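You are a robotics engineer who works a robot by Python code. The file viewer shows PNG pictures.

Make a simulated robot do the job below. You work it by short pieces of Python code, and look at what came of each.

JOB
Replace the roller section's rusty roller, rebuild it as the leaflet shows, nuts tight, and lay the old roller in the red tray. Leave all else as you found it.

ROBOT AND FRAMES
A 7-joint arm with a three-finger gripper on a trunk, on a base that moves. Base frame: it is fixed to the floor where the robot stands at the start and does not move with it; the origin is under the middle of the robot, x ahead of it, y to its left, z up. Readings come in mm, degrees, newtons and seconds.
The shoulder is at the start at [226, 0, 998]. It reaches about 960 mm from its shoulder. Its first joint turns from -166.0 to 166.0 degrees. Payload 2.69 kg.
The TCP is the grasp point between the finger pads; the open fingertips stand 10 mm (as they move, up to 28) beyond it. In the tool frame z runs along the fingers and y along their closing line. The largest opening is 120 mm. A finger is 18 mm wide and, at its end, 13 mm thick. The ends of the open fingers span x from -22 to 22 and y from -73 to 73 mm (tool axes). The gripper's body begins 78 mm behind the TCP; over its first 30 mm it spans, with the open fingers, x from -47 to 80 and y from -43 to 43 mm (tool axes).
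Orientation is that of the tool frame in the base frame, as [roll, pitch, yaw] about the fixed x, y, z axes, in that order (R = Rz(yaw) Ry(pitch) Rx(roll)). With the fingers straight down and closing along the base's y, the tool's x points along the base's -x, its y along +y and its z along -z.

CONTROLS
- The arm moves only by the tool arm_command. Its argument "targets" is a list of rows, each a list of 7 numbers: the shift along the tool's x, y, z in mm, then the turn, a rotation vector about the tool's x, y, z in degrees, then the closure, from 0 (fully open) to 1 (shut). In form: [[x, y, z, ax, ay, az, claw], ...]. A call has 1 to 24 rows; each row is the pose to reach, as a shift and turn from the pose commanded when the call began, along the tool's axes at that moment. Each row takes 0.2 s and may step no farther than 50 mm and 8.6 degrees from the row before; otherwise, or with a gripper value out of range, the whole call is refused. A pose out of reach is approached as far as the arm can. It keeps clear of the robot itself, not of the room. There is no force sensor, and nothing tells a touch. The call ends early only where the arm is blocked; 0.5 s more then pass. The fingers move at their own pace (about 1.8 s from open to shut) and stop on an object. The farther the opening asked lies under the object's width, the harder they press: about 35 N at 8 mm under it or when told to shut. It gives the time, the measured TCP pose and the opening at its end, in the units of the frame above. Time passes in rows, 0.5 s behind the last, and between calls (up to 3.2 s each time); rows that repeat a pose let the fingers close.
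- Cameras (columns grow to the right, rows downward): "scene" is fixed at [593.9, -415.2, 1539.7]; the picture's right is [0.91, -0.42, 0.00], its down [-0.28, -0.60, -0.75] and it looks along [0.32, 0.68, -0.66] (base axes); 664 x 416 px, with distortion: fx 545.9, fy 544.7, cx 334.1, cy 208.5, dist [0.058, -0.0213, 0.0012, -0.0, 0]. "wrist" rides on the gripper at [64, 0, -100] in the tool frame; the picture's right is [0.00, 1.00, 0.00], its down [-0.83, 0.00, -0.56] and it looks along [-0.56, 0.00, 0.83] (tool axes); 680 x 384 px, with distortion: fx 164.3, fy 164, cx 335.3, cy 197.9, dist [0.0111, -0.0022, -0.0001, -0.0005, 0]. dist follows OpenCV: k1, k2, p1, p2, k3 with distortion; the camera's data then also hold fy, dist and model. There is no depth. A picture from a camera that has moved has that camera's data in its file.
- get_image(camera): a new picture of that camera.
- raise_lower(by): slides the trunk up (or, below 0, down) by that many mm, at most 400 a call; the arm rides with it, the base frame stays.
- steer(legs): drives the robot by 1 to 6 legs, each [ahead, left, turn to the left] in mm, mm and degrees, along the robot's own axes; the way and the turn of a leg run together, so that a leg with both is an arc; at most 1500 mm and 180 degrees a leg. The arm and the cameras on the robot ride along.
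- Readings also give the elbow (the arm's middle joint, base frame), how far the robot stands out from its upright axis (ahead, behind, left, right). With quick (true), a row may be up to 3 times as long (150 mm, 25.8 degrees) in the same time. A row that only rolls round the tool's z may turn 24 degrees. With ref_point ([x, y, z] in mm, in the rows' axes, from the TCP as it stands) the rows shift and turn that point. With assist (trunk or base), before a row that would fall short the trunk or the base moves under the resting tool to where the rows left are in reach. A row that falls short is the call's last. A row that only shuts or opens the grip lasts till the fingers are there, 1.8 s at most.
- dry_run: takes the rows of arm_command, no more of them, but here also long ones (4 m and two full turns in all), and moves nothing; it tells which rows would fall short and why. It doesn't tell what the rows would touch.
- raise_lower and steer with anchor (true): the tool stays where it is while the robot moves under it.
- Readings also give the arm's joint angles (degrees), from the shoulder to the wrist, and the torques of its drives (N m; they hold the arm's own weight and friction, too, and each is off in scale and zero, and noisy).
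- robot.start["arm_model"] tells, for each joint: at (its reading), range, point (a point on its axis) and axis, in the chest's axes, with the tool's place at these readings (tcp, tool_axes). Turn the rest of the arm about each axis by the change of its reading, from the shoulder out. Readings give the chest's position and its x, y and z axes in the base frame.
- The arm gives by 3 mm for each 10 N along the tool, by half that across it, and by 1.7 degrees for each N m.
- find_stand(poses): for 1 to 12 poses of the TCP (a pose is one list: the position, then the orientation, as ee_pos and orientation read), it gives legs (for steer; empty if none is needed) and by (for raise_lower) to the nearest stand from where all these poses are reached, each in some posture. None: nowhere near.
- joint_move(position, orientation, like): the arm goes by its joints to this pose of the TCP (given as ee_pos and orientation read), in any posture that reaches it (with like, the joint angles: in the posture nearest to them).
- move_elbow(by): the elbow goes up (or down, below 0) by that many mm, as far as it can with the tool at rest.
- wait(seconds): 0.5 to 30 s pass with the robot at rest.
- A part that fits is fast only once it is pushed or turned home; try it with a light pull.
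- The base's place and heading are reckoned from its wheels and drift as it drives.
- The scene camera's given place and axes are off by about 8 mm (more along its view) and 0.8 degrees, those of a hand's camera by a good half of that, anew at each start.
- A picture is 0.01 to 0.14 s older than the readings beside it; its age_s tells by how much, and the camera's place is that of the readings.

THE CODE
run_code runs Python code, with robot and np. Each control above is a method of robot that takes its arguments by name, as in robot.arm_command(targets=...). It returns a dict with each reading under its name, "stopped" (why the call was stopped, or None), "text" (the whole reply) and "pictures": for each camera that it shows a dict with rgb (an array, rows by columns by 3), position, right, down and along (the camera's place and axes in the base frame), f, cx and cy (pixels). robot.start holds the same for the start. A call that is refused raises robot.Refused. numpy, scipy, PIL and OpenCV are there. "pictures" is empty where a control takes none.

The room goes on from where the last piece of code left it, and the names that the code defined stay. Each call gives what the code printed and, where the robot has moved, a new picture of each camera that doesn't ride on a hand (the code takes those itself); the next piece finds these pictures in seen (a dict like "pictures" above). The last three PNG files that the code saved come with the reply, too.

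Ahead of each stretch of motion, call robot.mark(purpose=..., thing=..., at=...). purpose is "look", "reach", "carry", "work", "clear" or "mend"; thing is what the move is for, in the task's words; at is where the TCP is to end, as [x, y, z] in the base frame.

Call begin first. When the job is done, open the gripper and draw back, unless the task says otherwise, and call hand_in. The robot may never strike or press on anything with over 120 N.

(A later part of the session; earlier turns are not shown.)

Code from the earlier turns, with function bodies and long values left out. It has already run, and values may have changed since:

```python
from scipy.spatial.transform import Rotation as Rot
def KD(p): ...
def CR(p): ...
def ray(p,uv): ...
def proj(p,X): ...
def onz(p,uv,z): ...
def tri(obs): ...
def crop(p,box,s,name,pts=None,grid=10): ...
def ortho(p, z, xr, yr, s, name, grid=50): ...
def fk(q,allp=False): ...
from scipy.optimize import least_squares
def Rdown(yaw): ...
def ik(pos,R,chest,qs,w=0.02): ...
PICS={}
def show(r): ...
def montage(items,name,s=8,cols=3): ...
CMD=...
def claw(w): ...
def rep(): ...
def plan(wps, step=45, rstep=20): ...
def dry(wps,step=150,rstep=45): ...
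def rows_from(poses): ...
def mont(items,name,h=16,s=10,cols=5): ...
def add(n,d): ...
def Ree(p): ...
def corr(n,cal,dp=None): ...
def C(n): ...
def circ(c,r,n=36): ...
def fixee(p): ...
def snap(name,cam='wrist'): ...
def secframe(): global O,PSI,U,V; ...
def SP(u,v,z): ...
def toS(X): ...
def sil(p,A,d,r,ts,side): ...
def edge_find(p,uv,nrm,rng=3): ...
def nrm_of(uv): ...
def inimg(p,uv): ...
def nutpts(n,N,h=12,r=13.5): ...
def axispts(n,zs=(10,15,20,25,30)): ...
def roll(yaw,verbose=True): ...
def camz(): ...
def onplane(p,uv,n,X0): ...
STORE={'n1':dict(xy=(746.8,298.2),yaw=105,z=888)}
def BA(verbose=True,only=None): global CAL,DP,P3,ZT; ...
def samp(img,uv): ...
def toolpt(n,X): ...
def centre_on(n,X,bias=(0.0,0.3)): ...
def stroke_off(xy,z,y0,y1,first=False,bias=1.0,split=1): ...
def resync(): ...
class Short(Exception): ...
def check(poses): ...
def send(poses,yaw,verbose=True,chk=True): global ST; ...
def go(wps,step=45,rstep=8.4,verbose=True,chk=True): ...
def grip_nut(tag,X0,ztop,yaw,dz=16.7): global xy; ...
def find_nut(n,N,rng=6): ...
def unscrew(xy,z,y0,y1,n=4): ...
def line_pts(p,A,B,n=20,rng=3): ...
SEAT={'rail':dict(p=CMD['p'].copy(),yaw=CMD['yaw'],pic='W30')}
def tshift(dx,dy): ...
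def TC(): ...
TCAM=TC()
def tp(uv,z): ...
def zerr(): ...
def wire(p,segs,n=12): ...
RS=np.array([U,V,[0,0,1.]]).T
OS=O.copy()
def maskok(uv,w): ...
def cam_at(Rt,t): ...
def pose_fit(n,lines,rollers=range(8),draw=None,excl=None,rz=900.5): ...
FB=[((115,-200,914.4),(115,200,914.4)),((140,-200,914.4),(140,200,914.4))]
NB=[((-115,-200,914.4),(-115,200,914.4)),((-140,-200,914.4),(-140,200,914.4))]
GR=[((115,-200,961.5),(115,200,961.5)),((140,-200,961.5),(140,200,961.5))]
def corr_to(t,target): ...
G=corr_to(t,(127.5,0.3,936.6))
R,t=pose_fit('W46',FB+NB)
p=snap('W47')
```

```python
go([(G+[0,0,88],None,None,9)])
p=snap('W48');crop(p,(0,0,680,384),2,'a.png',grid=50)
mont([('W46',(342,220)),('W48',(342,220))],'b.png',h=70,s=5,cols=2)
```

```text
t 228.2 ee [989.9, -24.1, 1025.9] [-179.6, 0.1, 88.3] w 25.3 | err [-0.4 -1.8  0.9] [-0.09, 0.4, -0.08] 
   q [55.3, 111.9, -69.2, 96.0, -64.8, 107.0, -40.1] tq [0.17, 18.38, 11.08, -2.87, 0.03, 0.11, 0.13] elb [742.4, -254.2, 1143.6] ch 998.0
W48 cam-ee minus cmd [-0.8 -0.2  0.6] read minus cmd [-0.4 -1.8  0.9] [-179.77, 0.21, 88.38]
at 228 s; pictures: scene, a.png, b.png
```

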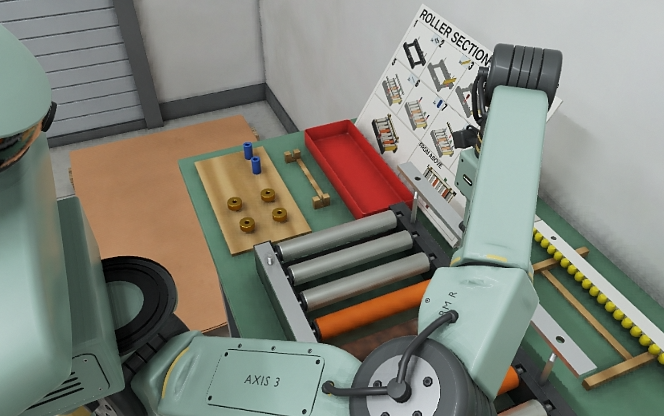

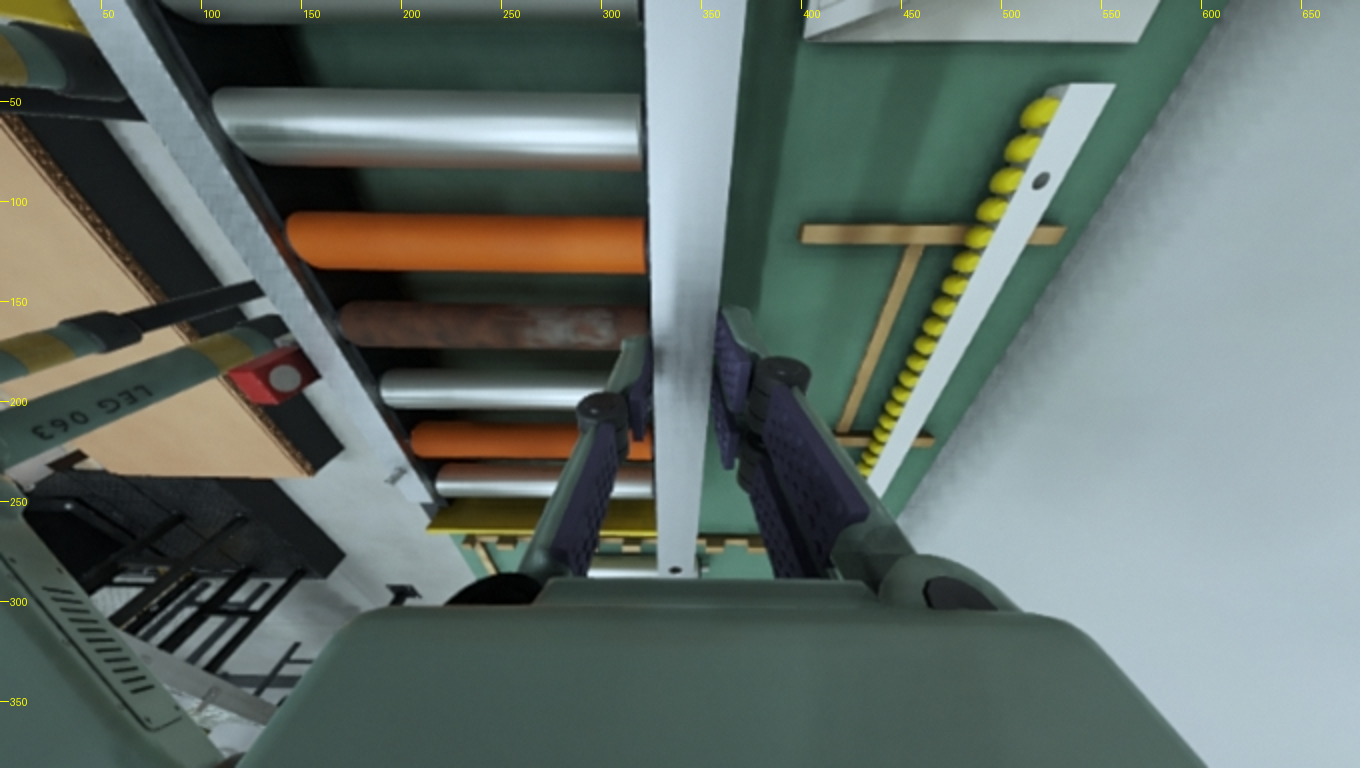

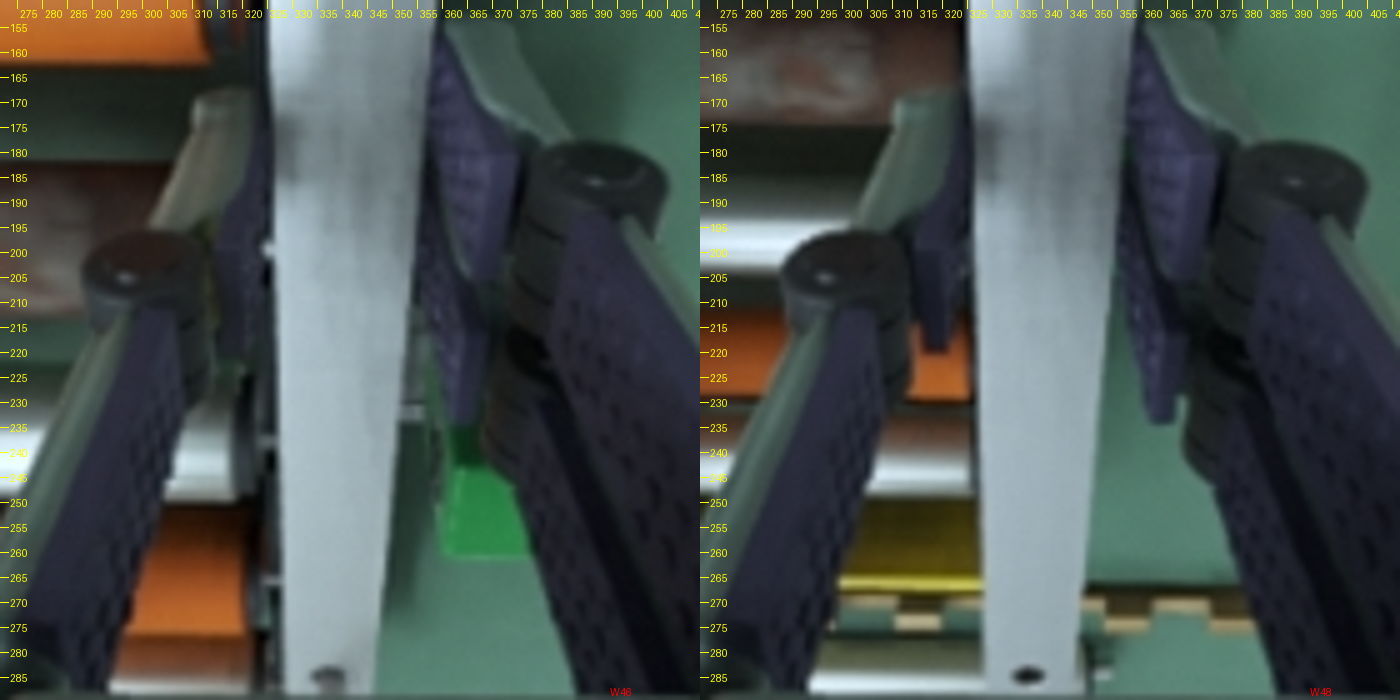

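```python
PFB=np.array([1152,-128.])
go([((1005,-85,1028),None,None),((1045,-126,1018),None,None),((1130,-128,955),None,None),((*PFB,920),None,None,30),((*PFB,900),None,None,10),((*PFB,889.5),None,None,4)])
p=snap('W49');crop(p,(0,0,680,384),2,'a.png',grid=50)
GN=SP(-127.5,0,936.6);print(GN)
for yw in(-90+PSI,270+PSI):
    ps,_=plan([((1148,-128,925),None,None),((1060,-110,1000),88+(yw-88)*.2,None),((850,-40,1010),88+(yw-88)*.8,None),(GN+[0,0,30],yw,None),(GN,None,None)]);print(yw,check(ps))
```

```text
t 231.3 ee [1151.2, -129.6, 892.7] [-179.7, 0.1, 88.3] w 25.3 | err [-0.8 -1.6  3.2] [-0.09, 0.3, -0.08] 
   q [43.3, 100.1, -84.5, 63.0, -83.3, 99.6, -67.9] tq [0.25, 23.85, 9.32, -0.12, 0.09, 0.32, 0.12] elb [808.5, -217.0, 1064.9] ch 998.1
W49 cam-ee minus cmd [-0.9 -0.7  1.7] read minus cmd [-0.8 -1.6  3.2] [-179.78, 0.02, 88.24]
[736.4 -15.2 936.6]
-91.62513675568779 (True, 'every row is in reach')
268.3748632443122 (False, 'would fall short: row 12, 13, 14 (row 12: joint 6, 7 at its end (1 is at the shoulder); short by 40.0 mm and 12.0 degrees; another posture of the arm reaches the last pose; with assist the robot looks for a place from which the rows are in reach)')
at 231 s; pictures: scene, a.png
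```

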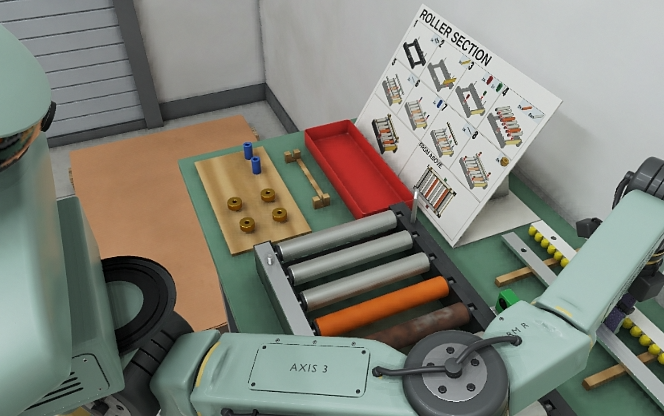

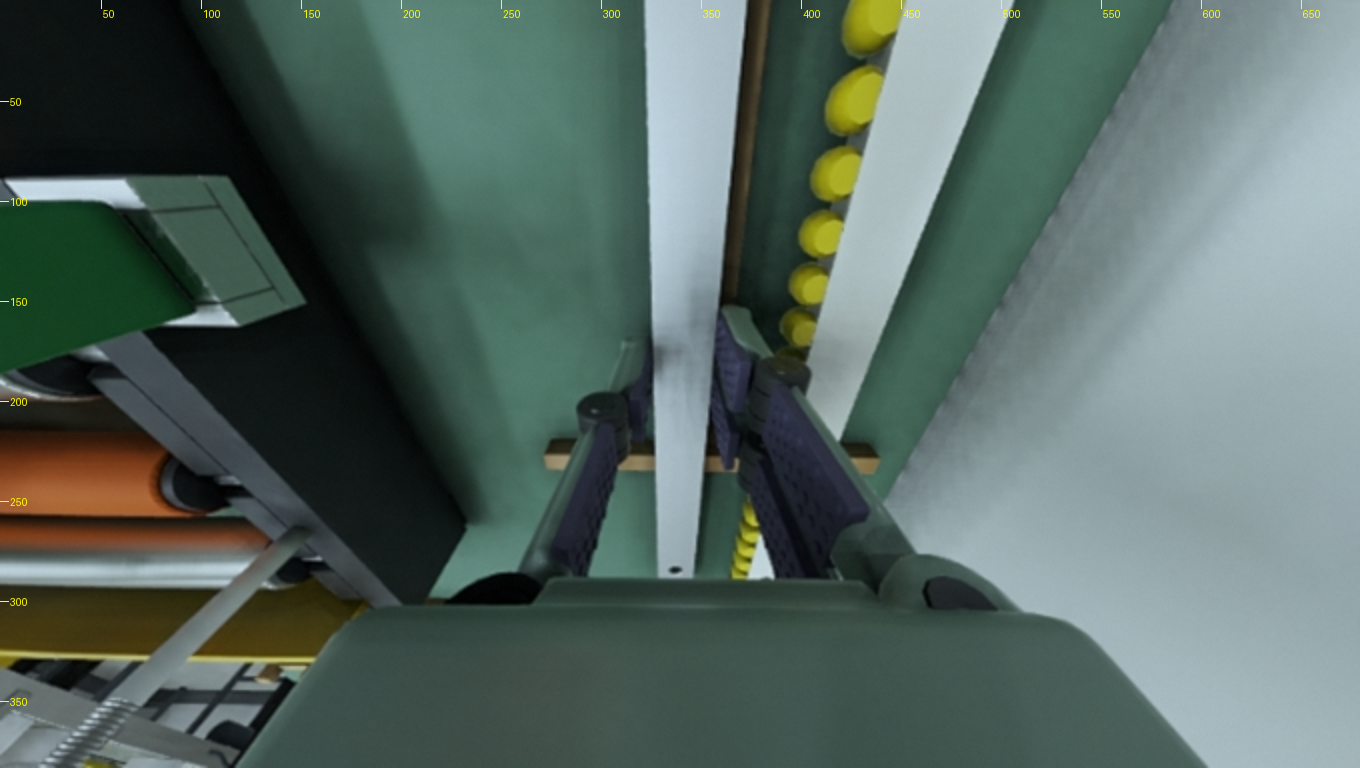

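```python
robot.mark(purpose='clear',thing='far keeper bar',at=[1150,-128,925])
go([((*PFB,891.7),None,None),(None,None,claw(35))],verbose=False)
p=snap('W50');STORE['fbar']=dict(p=CMD['p'].copy(),yaw=CMD['yaw'],pic='W50')
go([((1151,-128,922),None,None,15)],verbose=False)
robot.mark(purpose='reach',thing='near keeper bar',at=GN.tolist())
go([((1070,-112,1000),55,None),((860,-40,1010),-55,claw(42)),(GN+[10,0,48],-90+PSI,None),(GN+[0,0,26],None,None,20)])
p=snap('W51')
FRL=[((110,-200,906.5),(110,200,906.5))]
R,t=pose_fit('W51',NB,draw='a.png')
```

```text
W50 cam-ee minus cmd [-2.  -1.6 -0.6] read minus cmd [-0.8 -1.7  0.8] [-179.72, 0.08, 88.22]
t 239.2 ee [736.7, -15.3, 960.7] [-179.9, 0.0, -91.6] w 41.5 | err [ 0.3 -0.1 -1.9] [-0.0, -0.1, 0.03] 
   q [88.8, 111.5, -49.3, 144.3, -45.0, 93.3, 156.2] tq [-0.09, 10.49, 6.18, -5.59, 0.13, 0.2, 0.05] elb [554.3, -326.2, 1150.9] ch 997.9
W51 cam-ee minus cmd [ 0.2  1.1 -1.3] read minus cmd [ 0.3 -0.1 -1.9] [-179.99, -0.06, -91.7]
W51 tool in section [-128.69, -0.0, 960.92] rpy [0.12, -0.1, -90.04] n 165 med 0.13 dx [-1.34, -1.14, -0.42, -0.04, -0.11, 0.03]
at 239 s; pictures: scene, a.png
```

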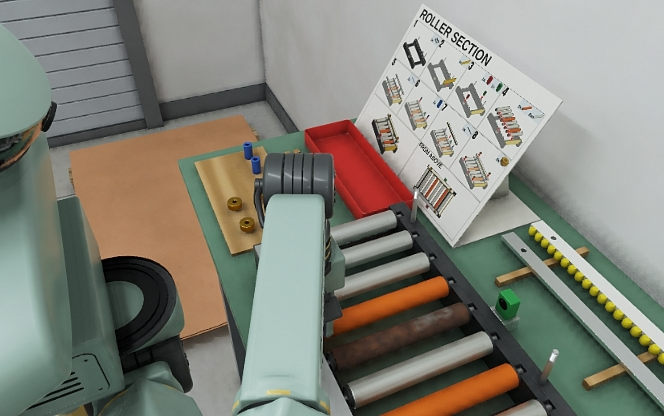

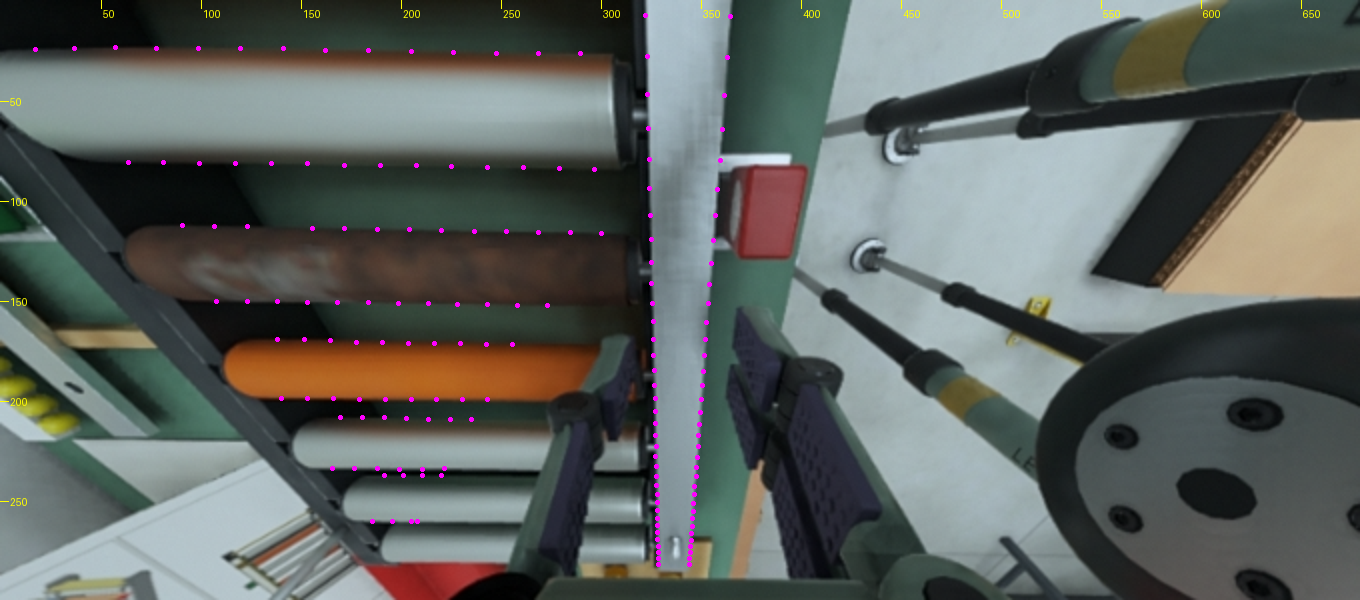

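```python
G=corr_to(t,(-127.5,0,936.4))
go([(G+[0,0,12],None,claw(34),14),(G,None,None,6)])
p=snap('W52');R,t=pose_fit('W52',NB)
G=corr_to(t,(-127.5,0,936.6));assert np.linalg.norm(G-CMD['p'])<3
go([(G,None,claw(31)),(None,None,1.0)])
p=snap('W53');R,t=pose_fit('W53',NB);SEAT['nbar']=dict(p=CMD['p'].copy(),yaw=CMD['yaw'],pic='W53',R=R,t=t)
robot.mark(purpose='carry',thing='near keeper bar',at=[1100,-126,891])
go([(G+[0,0,9],None,None,4.5)]);print(zerr())
p=snap('W54')
mont([('W53',(342,220)),('W54',(342,220))],'a.png',h=70,s=5,cols=2)
```

```text
t 240.0 ee [737.7, -15.5, 937.6] [-180.0, 0.0, -91.6] w 34.5 | err [ 0.1 -0.3 -0.5] [-0.0, -0.0, 0.03] 
   q [88.9, 110.8, -52.9, 146.8, -48.2, 90.7, 156.6] tq [0.58, 10.83, 6.83, -5.19, -0.01, 0.05, 0.16] elb [559.6, -332.6, 1146.6] ch 997.9
W52 cam-ee minus cmd [-0.5 -0.  -0.9] read minus cmd [ 0.1 -0.3 -0.5] [179.95, -0.06, -91.69]
W52 tool in section [-127.99, -0.29, 937.59] rpy [0.09, -0.03, -90.02] n 140 med 0.11 dx [-1.15, -0.23, 0.36, 0.03, -0.14, 0.04]
t 241.0 ee [736.4, -14.9, 938.2] [-179.9, 0.0, -91.7] w 24.7 | err [-1.7  0.   1.1] [-0.0, -0.1, -0.07] 
   q [88.7, 110.9, -53.0, 146.8, -48.3, 90.5, 156.6] tq [-0.34, 11.36, 6.43, -5.42, -0.11, 0.0, 0.15] elb [560.0, -327.3, 1146.1] ch 997.3
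W53 cam-ee minus cmd [-1.8  0.9  0.1] read minus cmd [-1.7  0.   1.1] [-179.91, 0.05, -91.71]
W53 tool in section [-127.75, 0.28, 937.86] rpy [0.22, 0.09, -90.07] n 120 med 0.13 dx [-0.16, -0.83, 0.71, 0.04, -0.13, 0.02]
t 241.7 ee [737.4, -14.7, 944.9] [179.8, 0.0, -91.7] w 25.2 | err [-0.7  0.2 -1.2] [0.01, 0.2, -0.07] 
   q [88.7, 111.2, -52.2, 145.8, -47.3, 91.2, 156.2] tq [0.48, 10.72, 7.62, -6.45, -0.71, -0.09, 0.08] elb [559.0, -327.3, 1149.9] ch 997.9
-1.7663133701311153
W54 cam-ee minus cmd [-1.6 -0.8 -2.3] read minus cmd [-0.7  0.2 -1.2] [179.79, 0.05, -91.65]
at 242 s; pictures: scene, a.png
```

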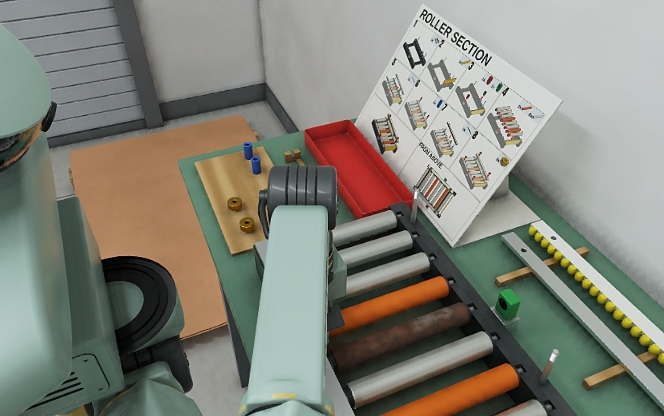

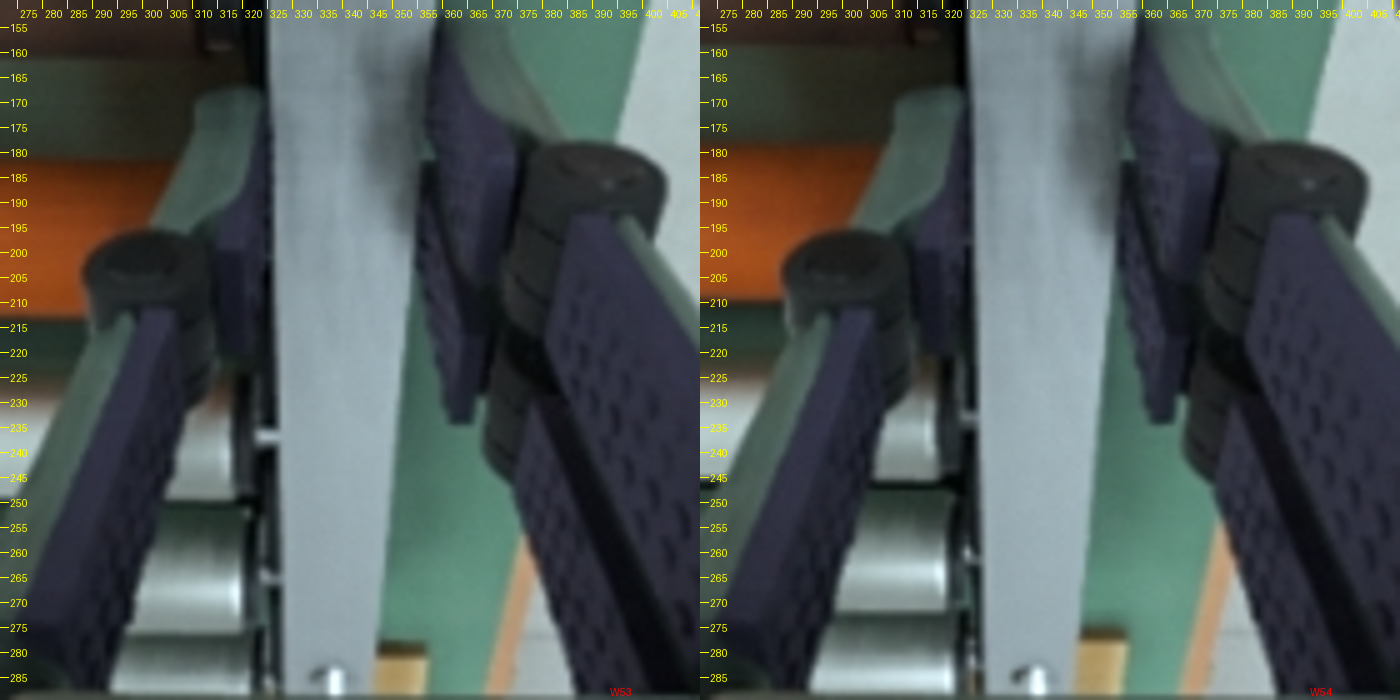

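```python
PNB=np.array([1099,-126.])
go([(G+[0,0,45],None,None,9),((790,-35,1025),None,None,35),((1000,-112,1030),None,None),((1060,-126,1018),None,None),((1095,-126,965),None,None),((*PNB,920),None,None,30),((*PNB,900),None,None,10),((*PNB,889.8),None,None,4)])
p=snap('W55');crop(p,(0,0,680,384),2,'a.png',grid=50)
```

```text
t 246.5 ee [1100.2, -125.6, 891.4] [-179.9, 0.0, -91.7] w 25.2 | err [1.2 0.4 1.6] [-0.0, -0.1, -0.07] 
   q [52.7, 103.1, -86.0, 79.4, -77.9, 96.1, 119.1] tq [0.28, 20.31, 9.68, -0.63, 0.11, 0.2, 0.14] elb [768.8, -260.2, 1078.7] ch 996.4
W55 cam-ee minus cmd [ 1.2 -0.9  1.5] read minus cmd [1.2 0.4 1.6] [-179.79, 0.08, -91.82]
at 247 s; pictures: scene, a.png
```

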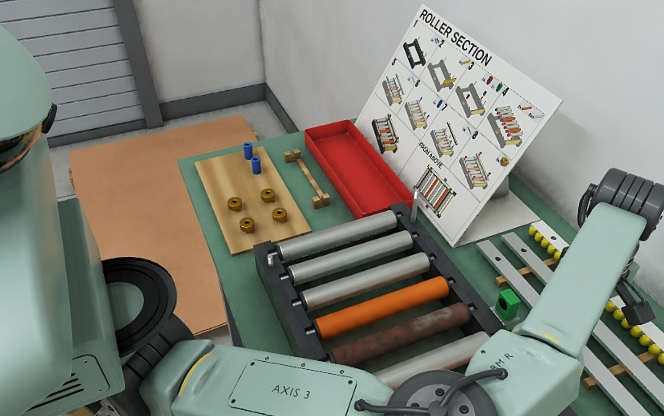

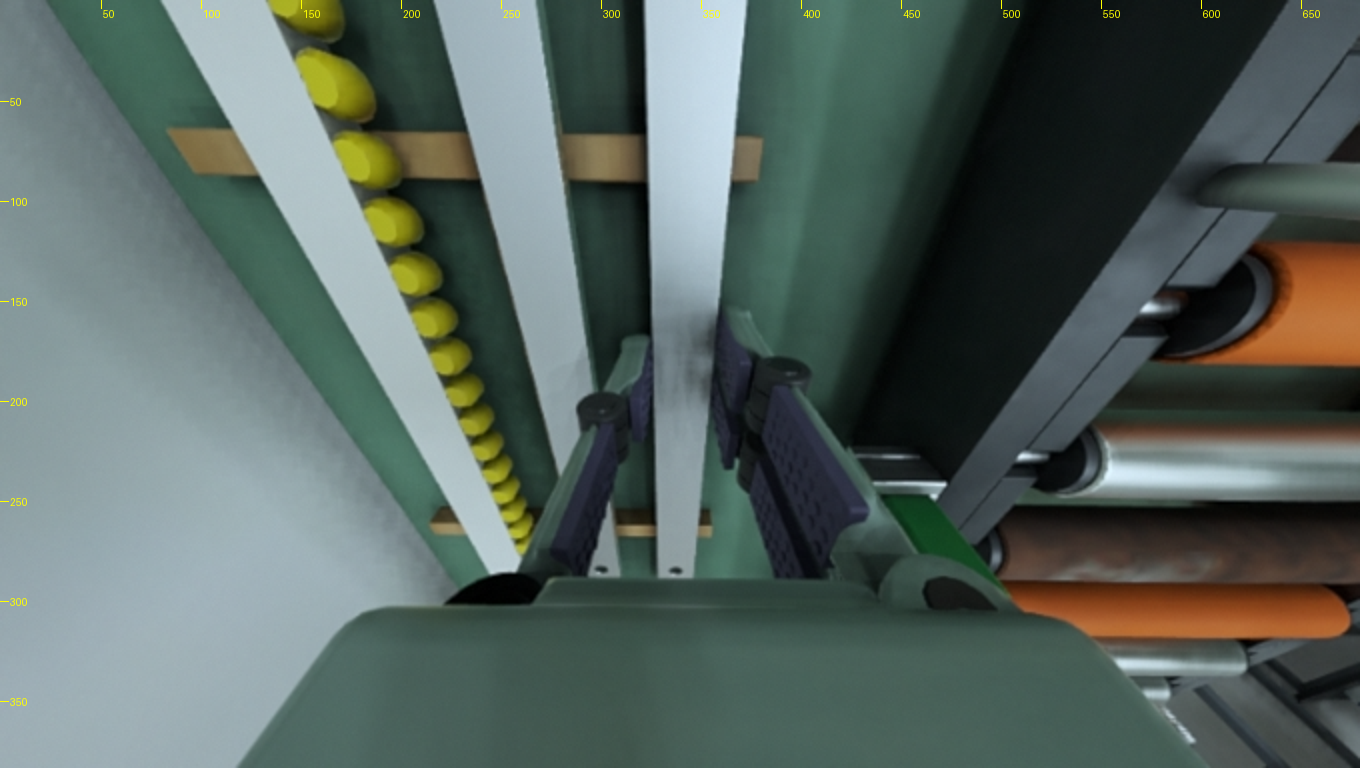

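```python
robot.mark(purpose='clear',thing='near keeper bar',at=[1099,-126,925])
go([((*PNB,891.3),None,None),(None,None,claw(35))],verbose=False)
p=snap('W56');STORE['nbar']=dict(p=CMD['p'].copy(),yaw=CMD['yaw'],pic='W56')
go([((*PNB,922),None,None,15)],verbose=False)
GRo=SP(0,-27.5,922.5)
robot.mark(purpose='reach',thing='rusty roller',at=GRo.tolist())
go([((1075,-112,990),-80,None),((960,-80,1005),-35,claw(41)),(GRo+[10,-4,55],PSI,None),(GRo+[0,0,36],None,None,20)])
p=snap('W57')
RL=[((s*u,-200,906.5),(s*u,200,906.5)) for s in(-1,1) for u in (140,)]
R,t=pose_fit('W57',RL,draw='a.png')
```

```text
W56 cam-ee minus cmd [-0.5  0.7 -1.2] read minus cmd [ 0.4  0.  -1.2] [-179.98, 0.0, -91.75]
t 251.5 ee [863.7, -45.4, 958.5] [-180.0, 0.0, -1.8] w 40.9 | err [0.6 0.9 0. ] [0.0, -0.0, -0.17] 
   q [74.7, 105.8, -63.9, 125.7, -61.5, 100.6, 58.8] tq [-0.04, 14.07, 9.21, -3.2, -0.01, 0.13, 0.15] elb [648.6, -321.7, 1111.7] ch 997.5
W57 cam-ee minus cmd [ 0.1  1.8 -1. ] read minus cmd [0.6 0.9 0. ] [-179.97, -0.0, -1.87]
W57 tool in section [1.02, -27.11, 958.02] rpy [0.17, -0.07, -0.11] n 185 med 0.07 dx [0.93, -1.42, 0.52, 0.13, -0.07, 0.13]
at 251 s; pictures: scene, a.png
```

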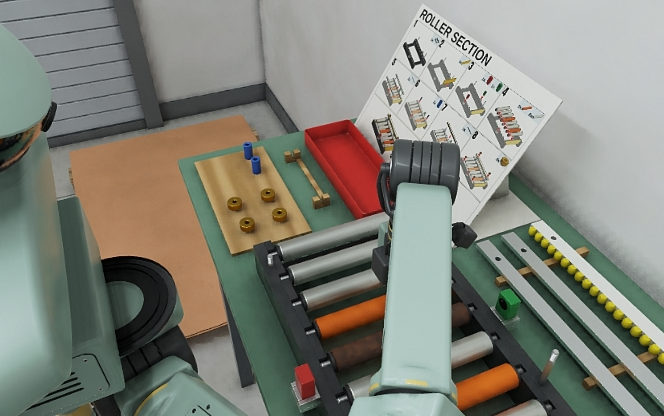

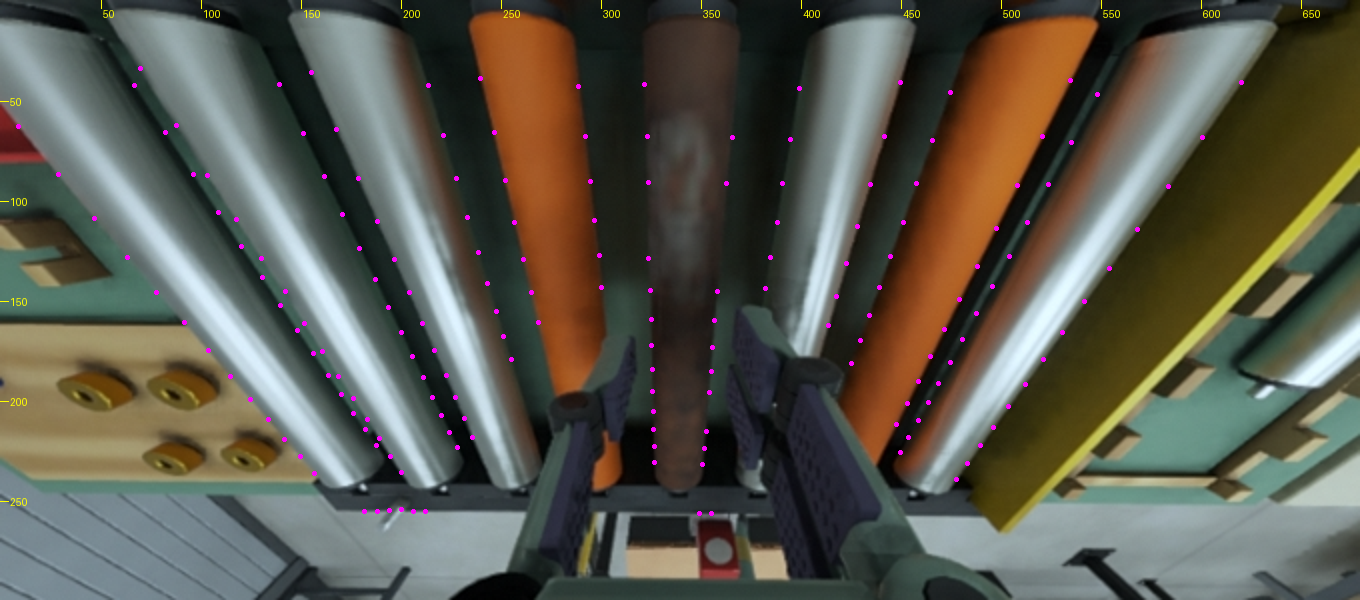

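```python
for o in([('W38',(473.5,159.5)),('S0',(305,130.5)),('W3',(157.5,252.5))],[('W38',(586,160)),('S0',(350,120)),('W3',(85,233))],[('W3',(164,105)),('W20',(556,205)),('W24',(544,253.5))]):
    print(tri([(C(n),uv) for n,uv in o]))
G=corr_to(t,(0,-27.5,921.5))
go([(G+[0,0,16],None,claw(40),14),(G,None,None,8)])
p=snap('W58');R,t=pose_fit('W58',RL)
G=corr_to(t,(0,-27.5,921.5));assert np.linalg.norm(G-CMD['p'])<3
go([(G,None,claw(37)),(None,None,1.0)])
p=snap('W59');R,t=pose_fit('W59',RL);SEAT['roller']=dict(p=CMD['p'].copy(),yaw=CMD['yaw'],pic='W59',R=R,t=t)
robot.mark(purpose='carry',thing='rusty roller',at=[1005,385,888])
go([(G+[0,0,9],None,None,4.5)]);print(zerr())
p=snap('W60')
mont([('W59',(342,215)),('W60',(342,215))],'a.png',h=70,s=5,cols=2)
```

```text
(array([948.8, 511.1, 884.4]), [array([2.2, 0.3]), array([-0.6,  0.1]), array([ 0.4, -0.5])])
(array([1055.6,  508.7,  885.4]), [array([1.8, 0.2]), array([-0.9, -0.5]), array([ 0.2, -1.5])])
(array([941.5, 216. , 886. ]), [array([-2.8, -0.6]), array([-4.6, -0.6]), array([-0.1,  0.5])])
t 252.7 ee [863.1, -46.6, 922.7] [-180.0, 0.1, -1.8] w 40.9 | err [1.  0.  0.7] [0.0, 0.1, -0.17] 
   q [75.1, 103.5, -68.2, 128.8, -65.6, 97.7, 59.5] tq [0.12, 14.53, 9.27, -2.88, -0.03, 0.06, 0.12] elb [646.7, -327.3, 1097.7] ch 997.5
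W58 cam-ee minus cmd [ 1.2  0.4 -0.4] read minus cmd [1.  0.  0.7] [-179.99, 0.03, -1.9]
W58 tool in section [0.29, -27.07, 921.76] rpy [0.19, 0.02, -0.23] n 163 med 0.08 dx [0.12, 0.42, 0.22, 0.19, -0.02, 0.05]
t 253.7 ee [863.1, -47.8, 922.3] [-180.0, 0.1, -1.8] w 31.1 | err [ 1.3 -0.7  0.6] [0.0, 0.1, -0.17] 
   q [75.3, 103.4, -68.1, 128.9, -65.6, 97.8, 59.4] tq [-0.09, 14.84, 9.42, -2.66, 0.0, 0.07, 0.16] elb [644.7, -329.9, 1094.7] ch 997.5
W59 cam-ee minus cmd [0.5 0.3 0.4] read minus cmd [ 1.3 -0.7  0.6] [179.99, 0.02, -1.88]
W59 tool in section [-0.49, -27.96, 921.85] rpy [0.12, -0.01, -0.24] n 155 med 0.09 dx [0.3, 0.01, -0.28, 0.13, -0.03, 0.02]
t 254.6 ee [863.1, -47.2, 930.9] [-180.0, 0.1, -1.9] w 31.1 | err [ 1.3 -0.1  0.2] [0.0, 0.1, -0.27] 
   q [75.3, 104.0, -67.2, 128.2, -64.6, 98.3, 59.2] tq [-0.32, 14.58, 10.28, -3.51, 0.1, 0.21, 0.09] elb [643.5, -328.8, 1097.1] ch 997.5
-0.5313920889665269
W60 cam-ee minus cmd [ 0.8  0.3 -1.2] read minus cmd [ 1.3 -0.1  0.2] [-180.0, 0.07, -1.9]
at 255 s; pictures: scene, a.png
```

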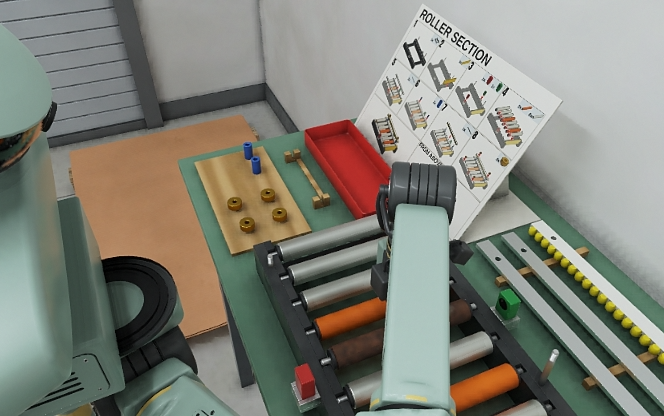

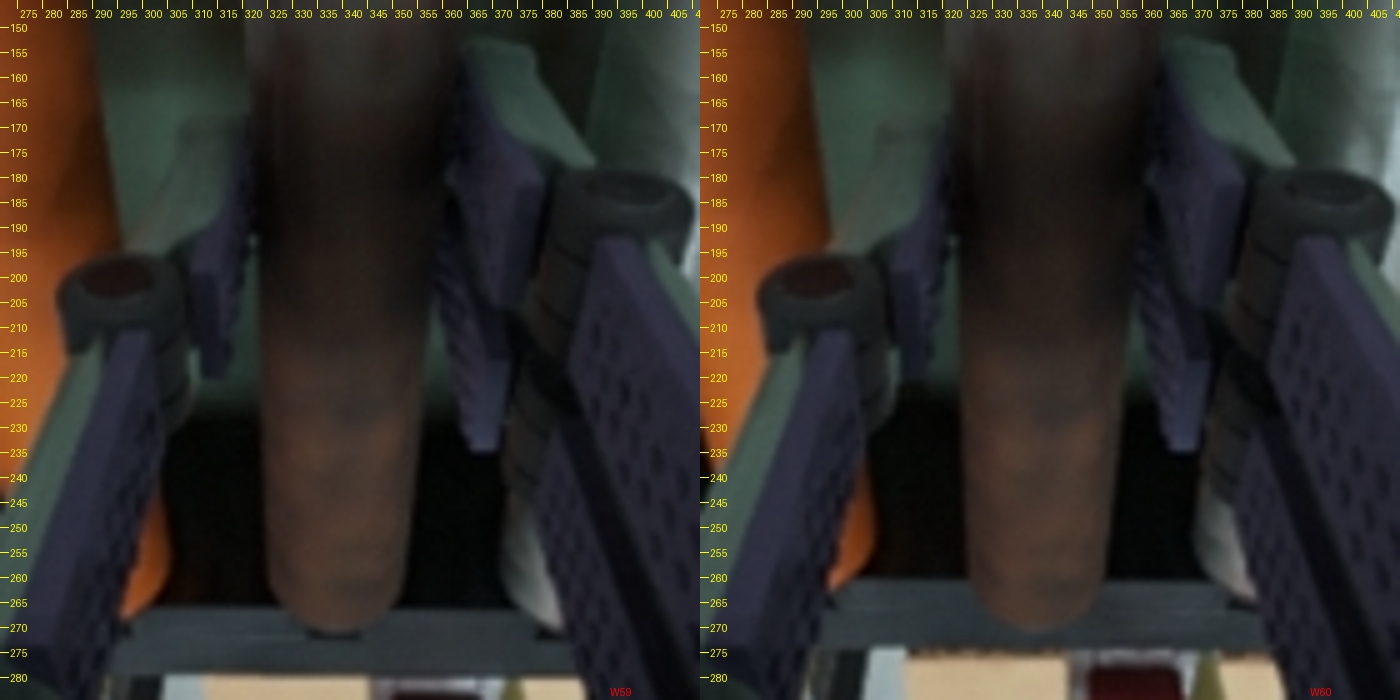

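```python
TR=np.array([998,362.])
go([(G+[0,0,45],None,None,12),((870,10,1020),10,None),((950,260,1025),70,None),((992,350,985),90+PSI,None),((*TR,945),None,None,25)])
p=snap('W61');c=C('W61')
crop(p,(0,0,680,384),2,'a.png',grid=50,pts=proj(c,np.array([[*TR,850],[TR[0]+3.5,TR[1]+122,866],[TR[0]-3.5,TR[1]-122,866]])))
```

```text
t 258.7 ee [997.6, 359.9, 944.2] [-179.9, 0.1, 87.9] w 31.1 | err [-0.4 -2.1 -0.8] [-0.1, 0.1, -0.47] 
   q [0.0, 106.0, -82.9, 72.6, -76.5, 101.3, -13.5] tq [0.61, 24.69, 11.49, -1.17, 0.01, -0.05, 0.13] elb [873.9, 32.8, 1098.7] ch 997.5
W61 cam-ee minus cmd [ 0.8 -0.  -1.1] read minus cmd [-0.4 -2.1 -0.8] [179.96, 0.02, 87.99]
at 259 s; pictures: scene, a.png
```

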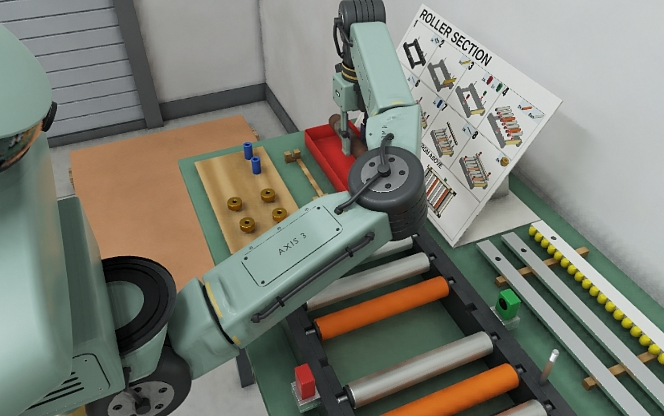

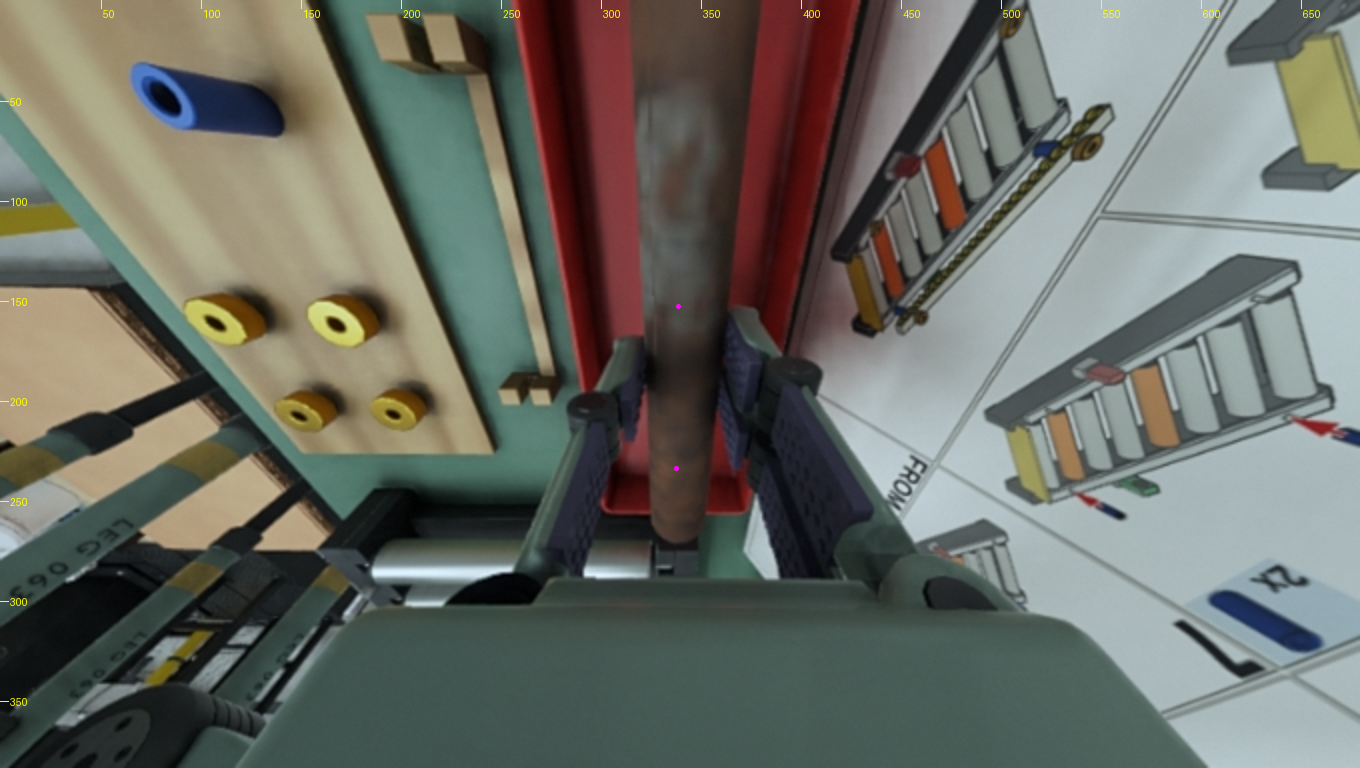

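```python
go([((*TR,900),None,None,15),((*TR,886),None,None,5)]);print(camz())
mont([('W35',(256,262)),('W35',(355,262)),('W19',(140,216)),('W57',(632,194)),('W1',(45,104)),('W1',(131,205))],'a.png',h=16,s=12,cols=3)
```

```text
t 260.0 ee [999.4, 361.8, 888.8] [-180.0, 0.1, 87.9] w 31.1 | err [ 1.4 -0.2  2.8] [-0.1, 0.0, -0.47] 
   q [1.2, 101.3, -84.9, 76.8, -80.1, 97.5, -11.7] tq [0.17, 20.15, 9.09, -0.53, 0.1, 0.12, 0.19] elb [880.9, 23.7, 1068.0] ch 997.1
[997.7 362.5 887.3]
at 260 s; pictures: scene, a.png
```

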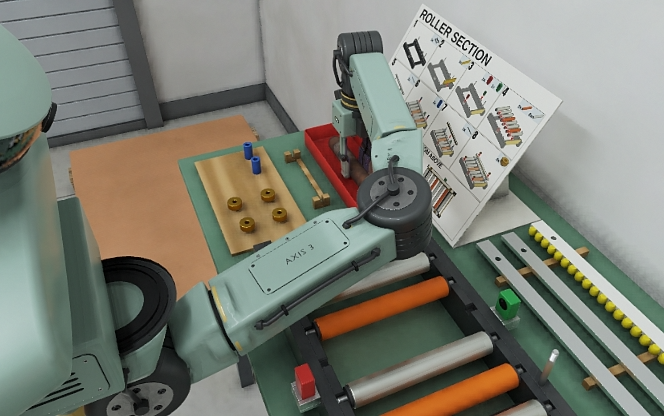

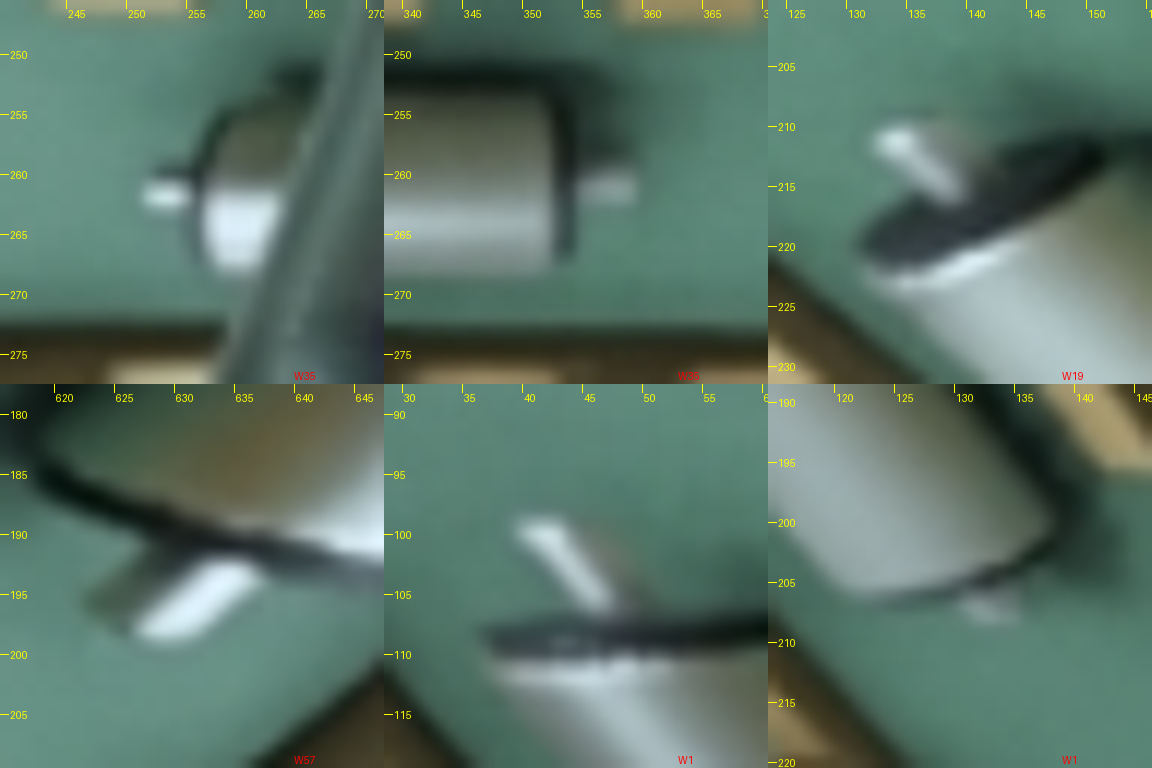

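```python
A,e1=tri([(C('W35'),(251.8,261)),(C('W19'),(135.6,210.5)),(C('W57'),(626.3,197.5)),(C('W1'),(42.5,98.7))])
B,e2=tri([(C('W35'),(359.5,260.8)),(C('W1'),(133.5,207.8))]);print(A,e1,B,e2,np.linalg.norm(A-B))
B=onz(C('W35'),(359.5,260.8),863.5);A2=onz(C('W35'),(251.8,261),863.5);print(A2,B,np.linalg.norm(A2-B))
NRc=(A+B)/2;yn=np.degrees(np.arctan2(B[1]-A2[1],B[0]-A2[0]));print(NRc,yn)
robot.mark(purpose='clear',thing='rusty roller',at=[*TR,945])
go([((*TR,888),None,None),(None,None,claw(48)),((*TR,945),None,None,20)],verbose=False)
robot.mark(purpose='reach',thing='new roller',at=[NRc[0],NRc[1],885])
go([((940,290,1015),75,None),((885,60,1025),50,None),((880,-300,1010),12,None),((NRc[0],NRc[1]+15,965),yn,None),((NRc[0],NRc[1],935),None,None,25)])
p=snap('W62');crop(p,(0,0,680,384),2,'a.png',grid=50)
```

```text
[ 790.6 -440.7  865.2] [array([ 0.5, -0.2]), array([-0.4,  0.4]), array([-0.3,  0.8]), array([ 0.6, -0.1])] [1028.4 -441.4  868.5] [array([-0. ,  0.2]), array([ 0.3, -0.1])] 237.86193775135385
[ 787.7 -443.6  863.5] [1029.4 -447.9  863.5] 241.68540523313982
[ 910.  -444.3  864.3] -1.0148927067617917
t 267.2 ee [910.8, -446.7, 935.3] [180.0, 0.1, -1.0] w 47.6 | err [ 0.8 -2.4  0.3] [0.0, 0.1, 0.01] 
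   q [88.2, 103.6, -80.7, 75.8, -78.8, 102.2, -9.5] tq [0.47, 23.24, 10.89, -0.53, -0.04, -0.05, 0.15] elb [571.4, -348.1, 1090.0] ch 998.3
W62 cam-ee minus cmd [-1.3 -1.3  1.5] read minus cmd [ 0.8 -2.4  0.3] [179.85, 0.1, -0.91]
at 267 s; pictures: scene, a.png
```

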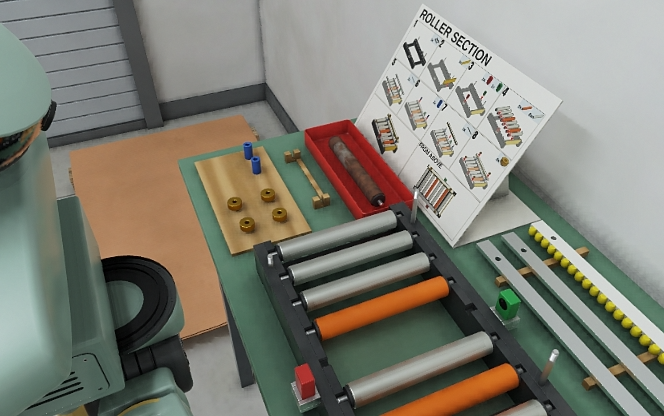

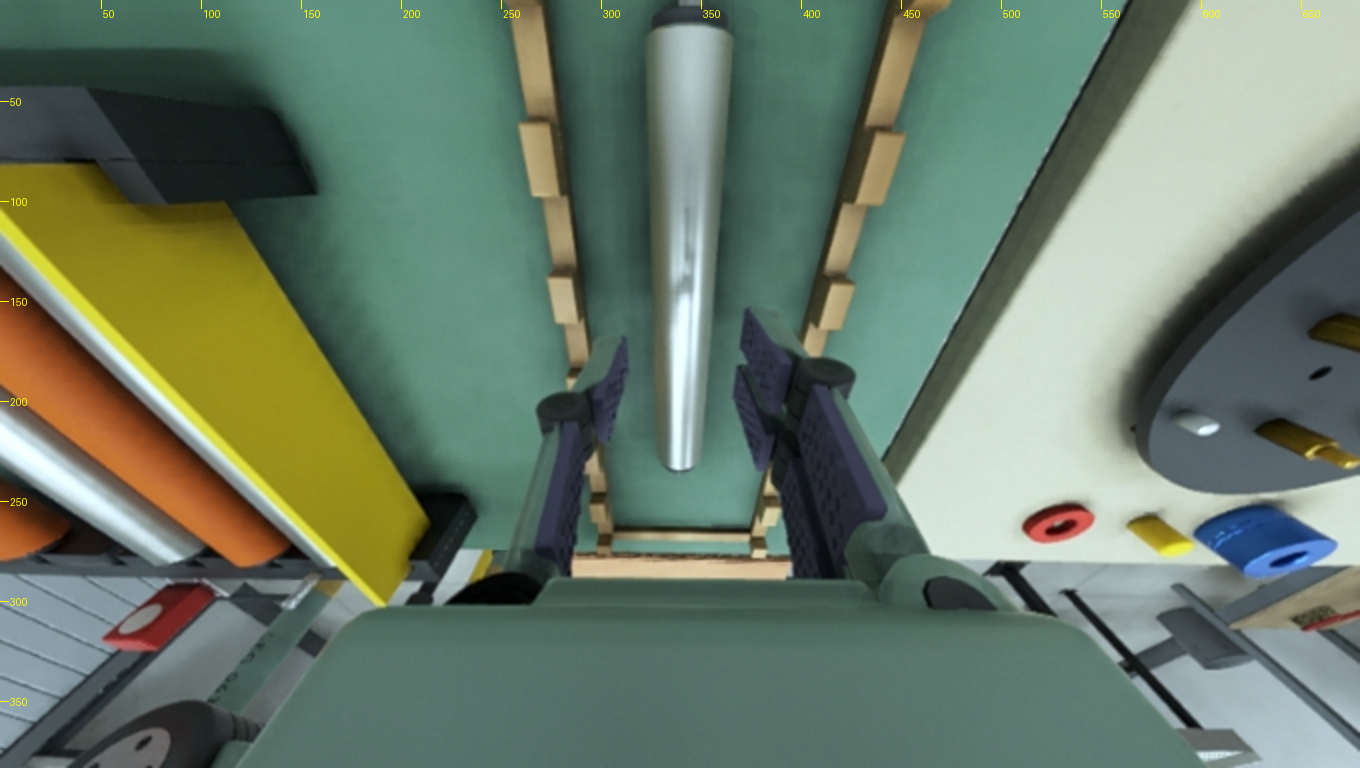

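```python
def fit_roller(n,x0,xr=(-85,85)):
    p=PICS[n];c=dict(TCAM);c['rgb']=p['rgb'];x=np.array(x0,float)  # y,z,yaw,pitch (tool frame)
    def ax(x): d=np.array([1,np.tan(np.radians(x[2])),np.tan(np.radians(x[3]))]);return np.array([0,x[0],x[1]]),d/np.linalg.norm(d)
    for it in range(4):
        A,d=ax(x);Q=[]
        for sd in(-1,1):
            uv=proj(c,sil(c,A,d,16,np.linspace(*xr,30),sd));nr=nrm_of(uv);m=inimg(p,uv)&(uv[:,1]<284)
            if p['width']<36: m&=~((uv[:,1]>148)&(uv[:,1]<215))
            q,g=edge_find(c,uv[m],nr[m],[4,3,2,1.5][it]);Q+=list(q[g>6])
        rt=ray(c,np.array(Q))
        def res(x):
            A,d=ax(x);nn=np.cross(rt,d);nn/=np.linalg.norm(nn,axis=1)[:,None];return abs(nn@(A-c['position']))-16
        x=least_squares(lambda y:np.r_[res(y)/.3,(y[1]-x0[1])/1.5,(y[3]-x0[3])/.3],x,loss='cauchy').x
    print(n,'y,z,yaw,pitch',np.round(x,2).tolist(),len(Q),round(np.median(abs(res(x))),2));return x
xr=fit_roller('W62',[0,72,0,0]);fit_roller('W57',[0,57.5,0,0]);fit_roller('W60',[0,21.3,0,0],(-85,70))
mont([('W62',(344,16)),('W62',(339,232)),('W57',(345,16)),('W57',(339,243)),('W57',(303,243)),('W57',(262,16))],'a.png',h=16,s=12,cols=3)
```

```text
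W62 y,z,yaw,pitch [0.78, 73.88, -0.24, 0.12] 60 0.16
W57 y,z,yaw,pitch [0.61, 58.11, -0.02, 0.77] 56 0.16
W60 y,z,yaw,pitch [-0.06, 20.73, -0.15, 0.15] 34 0.11
at 267 s; pictures: a.png
```

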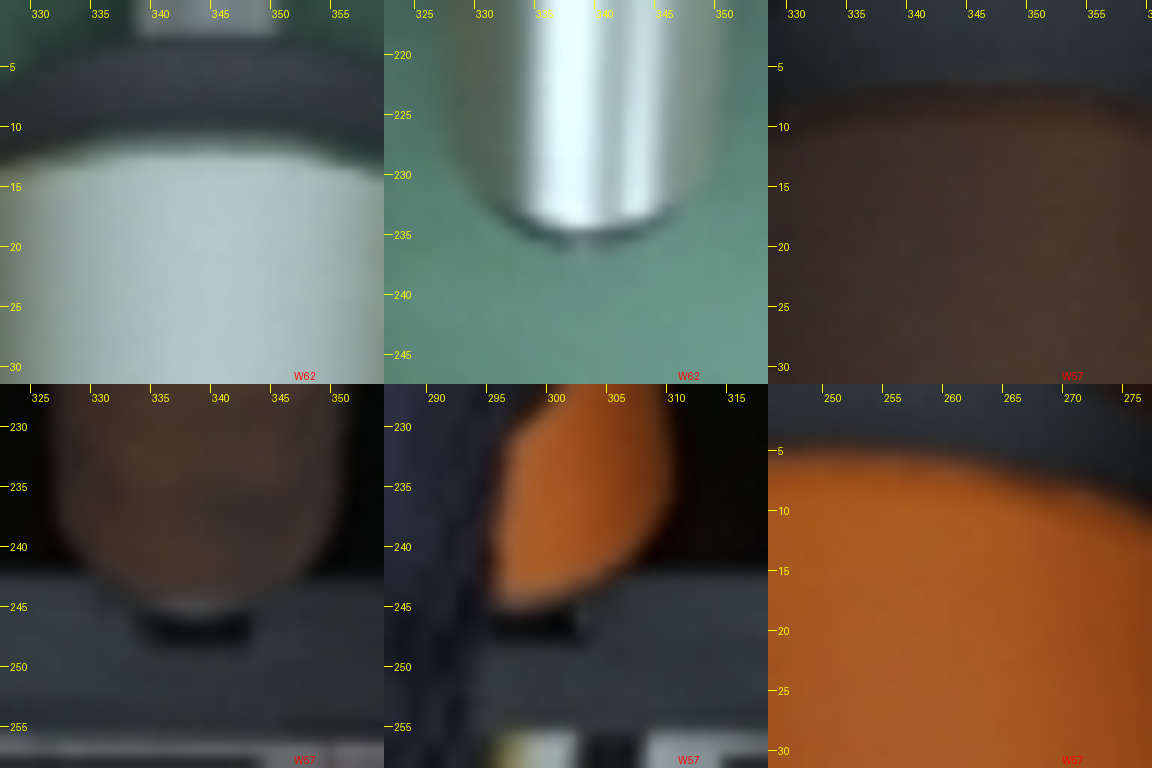

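```python
for z in(72,73,74): a=tp((344.5,11.8),z-16);b=tp((339,234.5),z-16);print(z,a,b,a[0]-b[0],(a[0]+b[0])/2)
a=tp((345,7.8),41.5);b=tp((338.7,245.3),41.5);print('ref',a,b,a[0]-b[0],(a[0]+b[0])/2)
```

```text
72 [104.8  -0.3  56. ] [-99.8   1.   56. ] 204.64366915279246 2.4783434173631775
73 [105.1  -0.2  57. ] [-100.9    1.1   57. ] 205.96097349822048 2.0710960105415452
74 [105.3  -0.2  58. ] [-102.     1.1   58. ] 207.27827784364854 1.663848603719913
ref [102.7  -0.5  41.5] [-104.3    0.5   41.5] 207.02704386558761 -0.7952925378724416
at 267 s; pictures: none, as the robot has not moved
```

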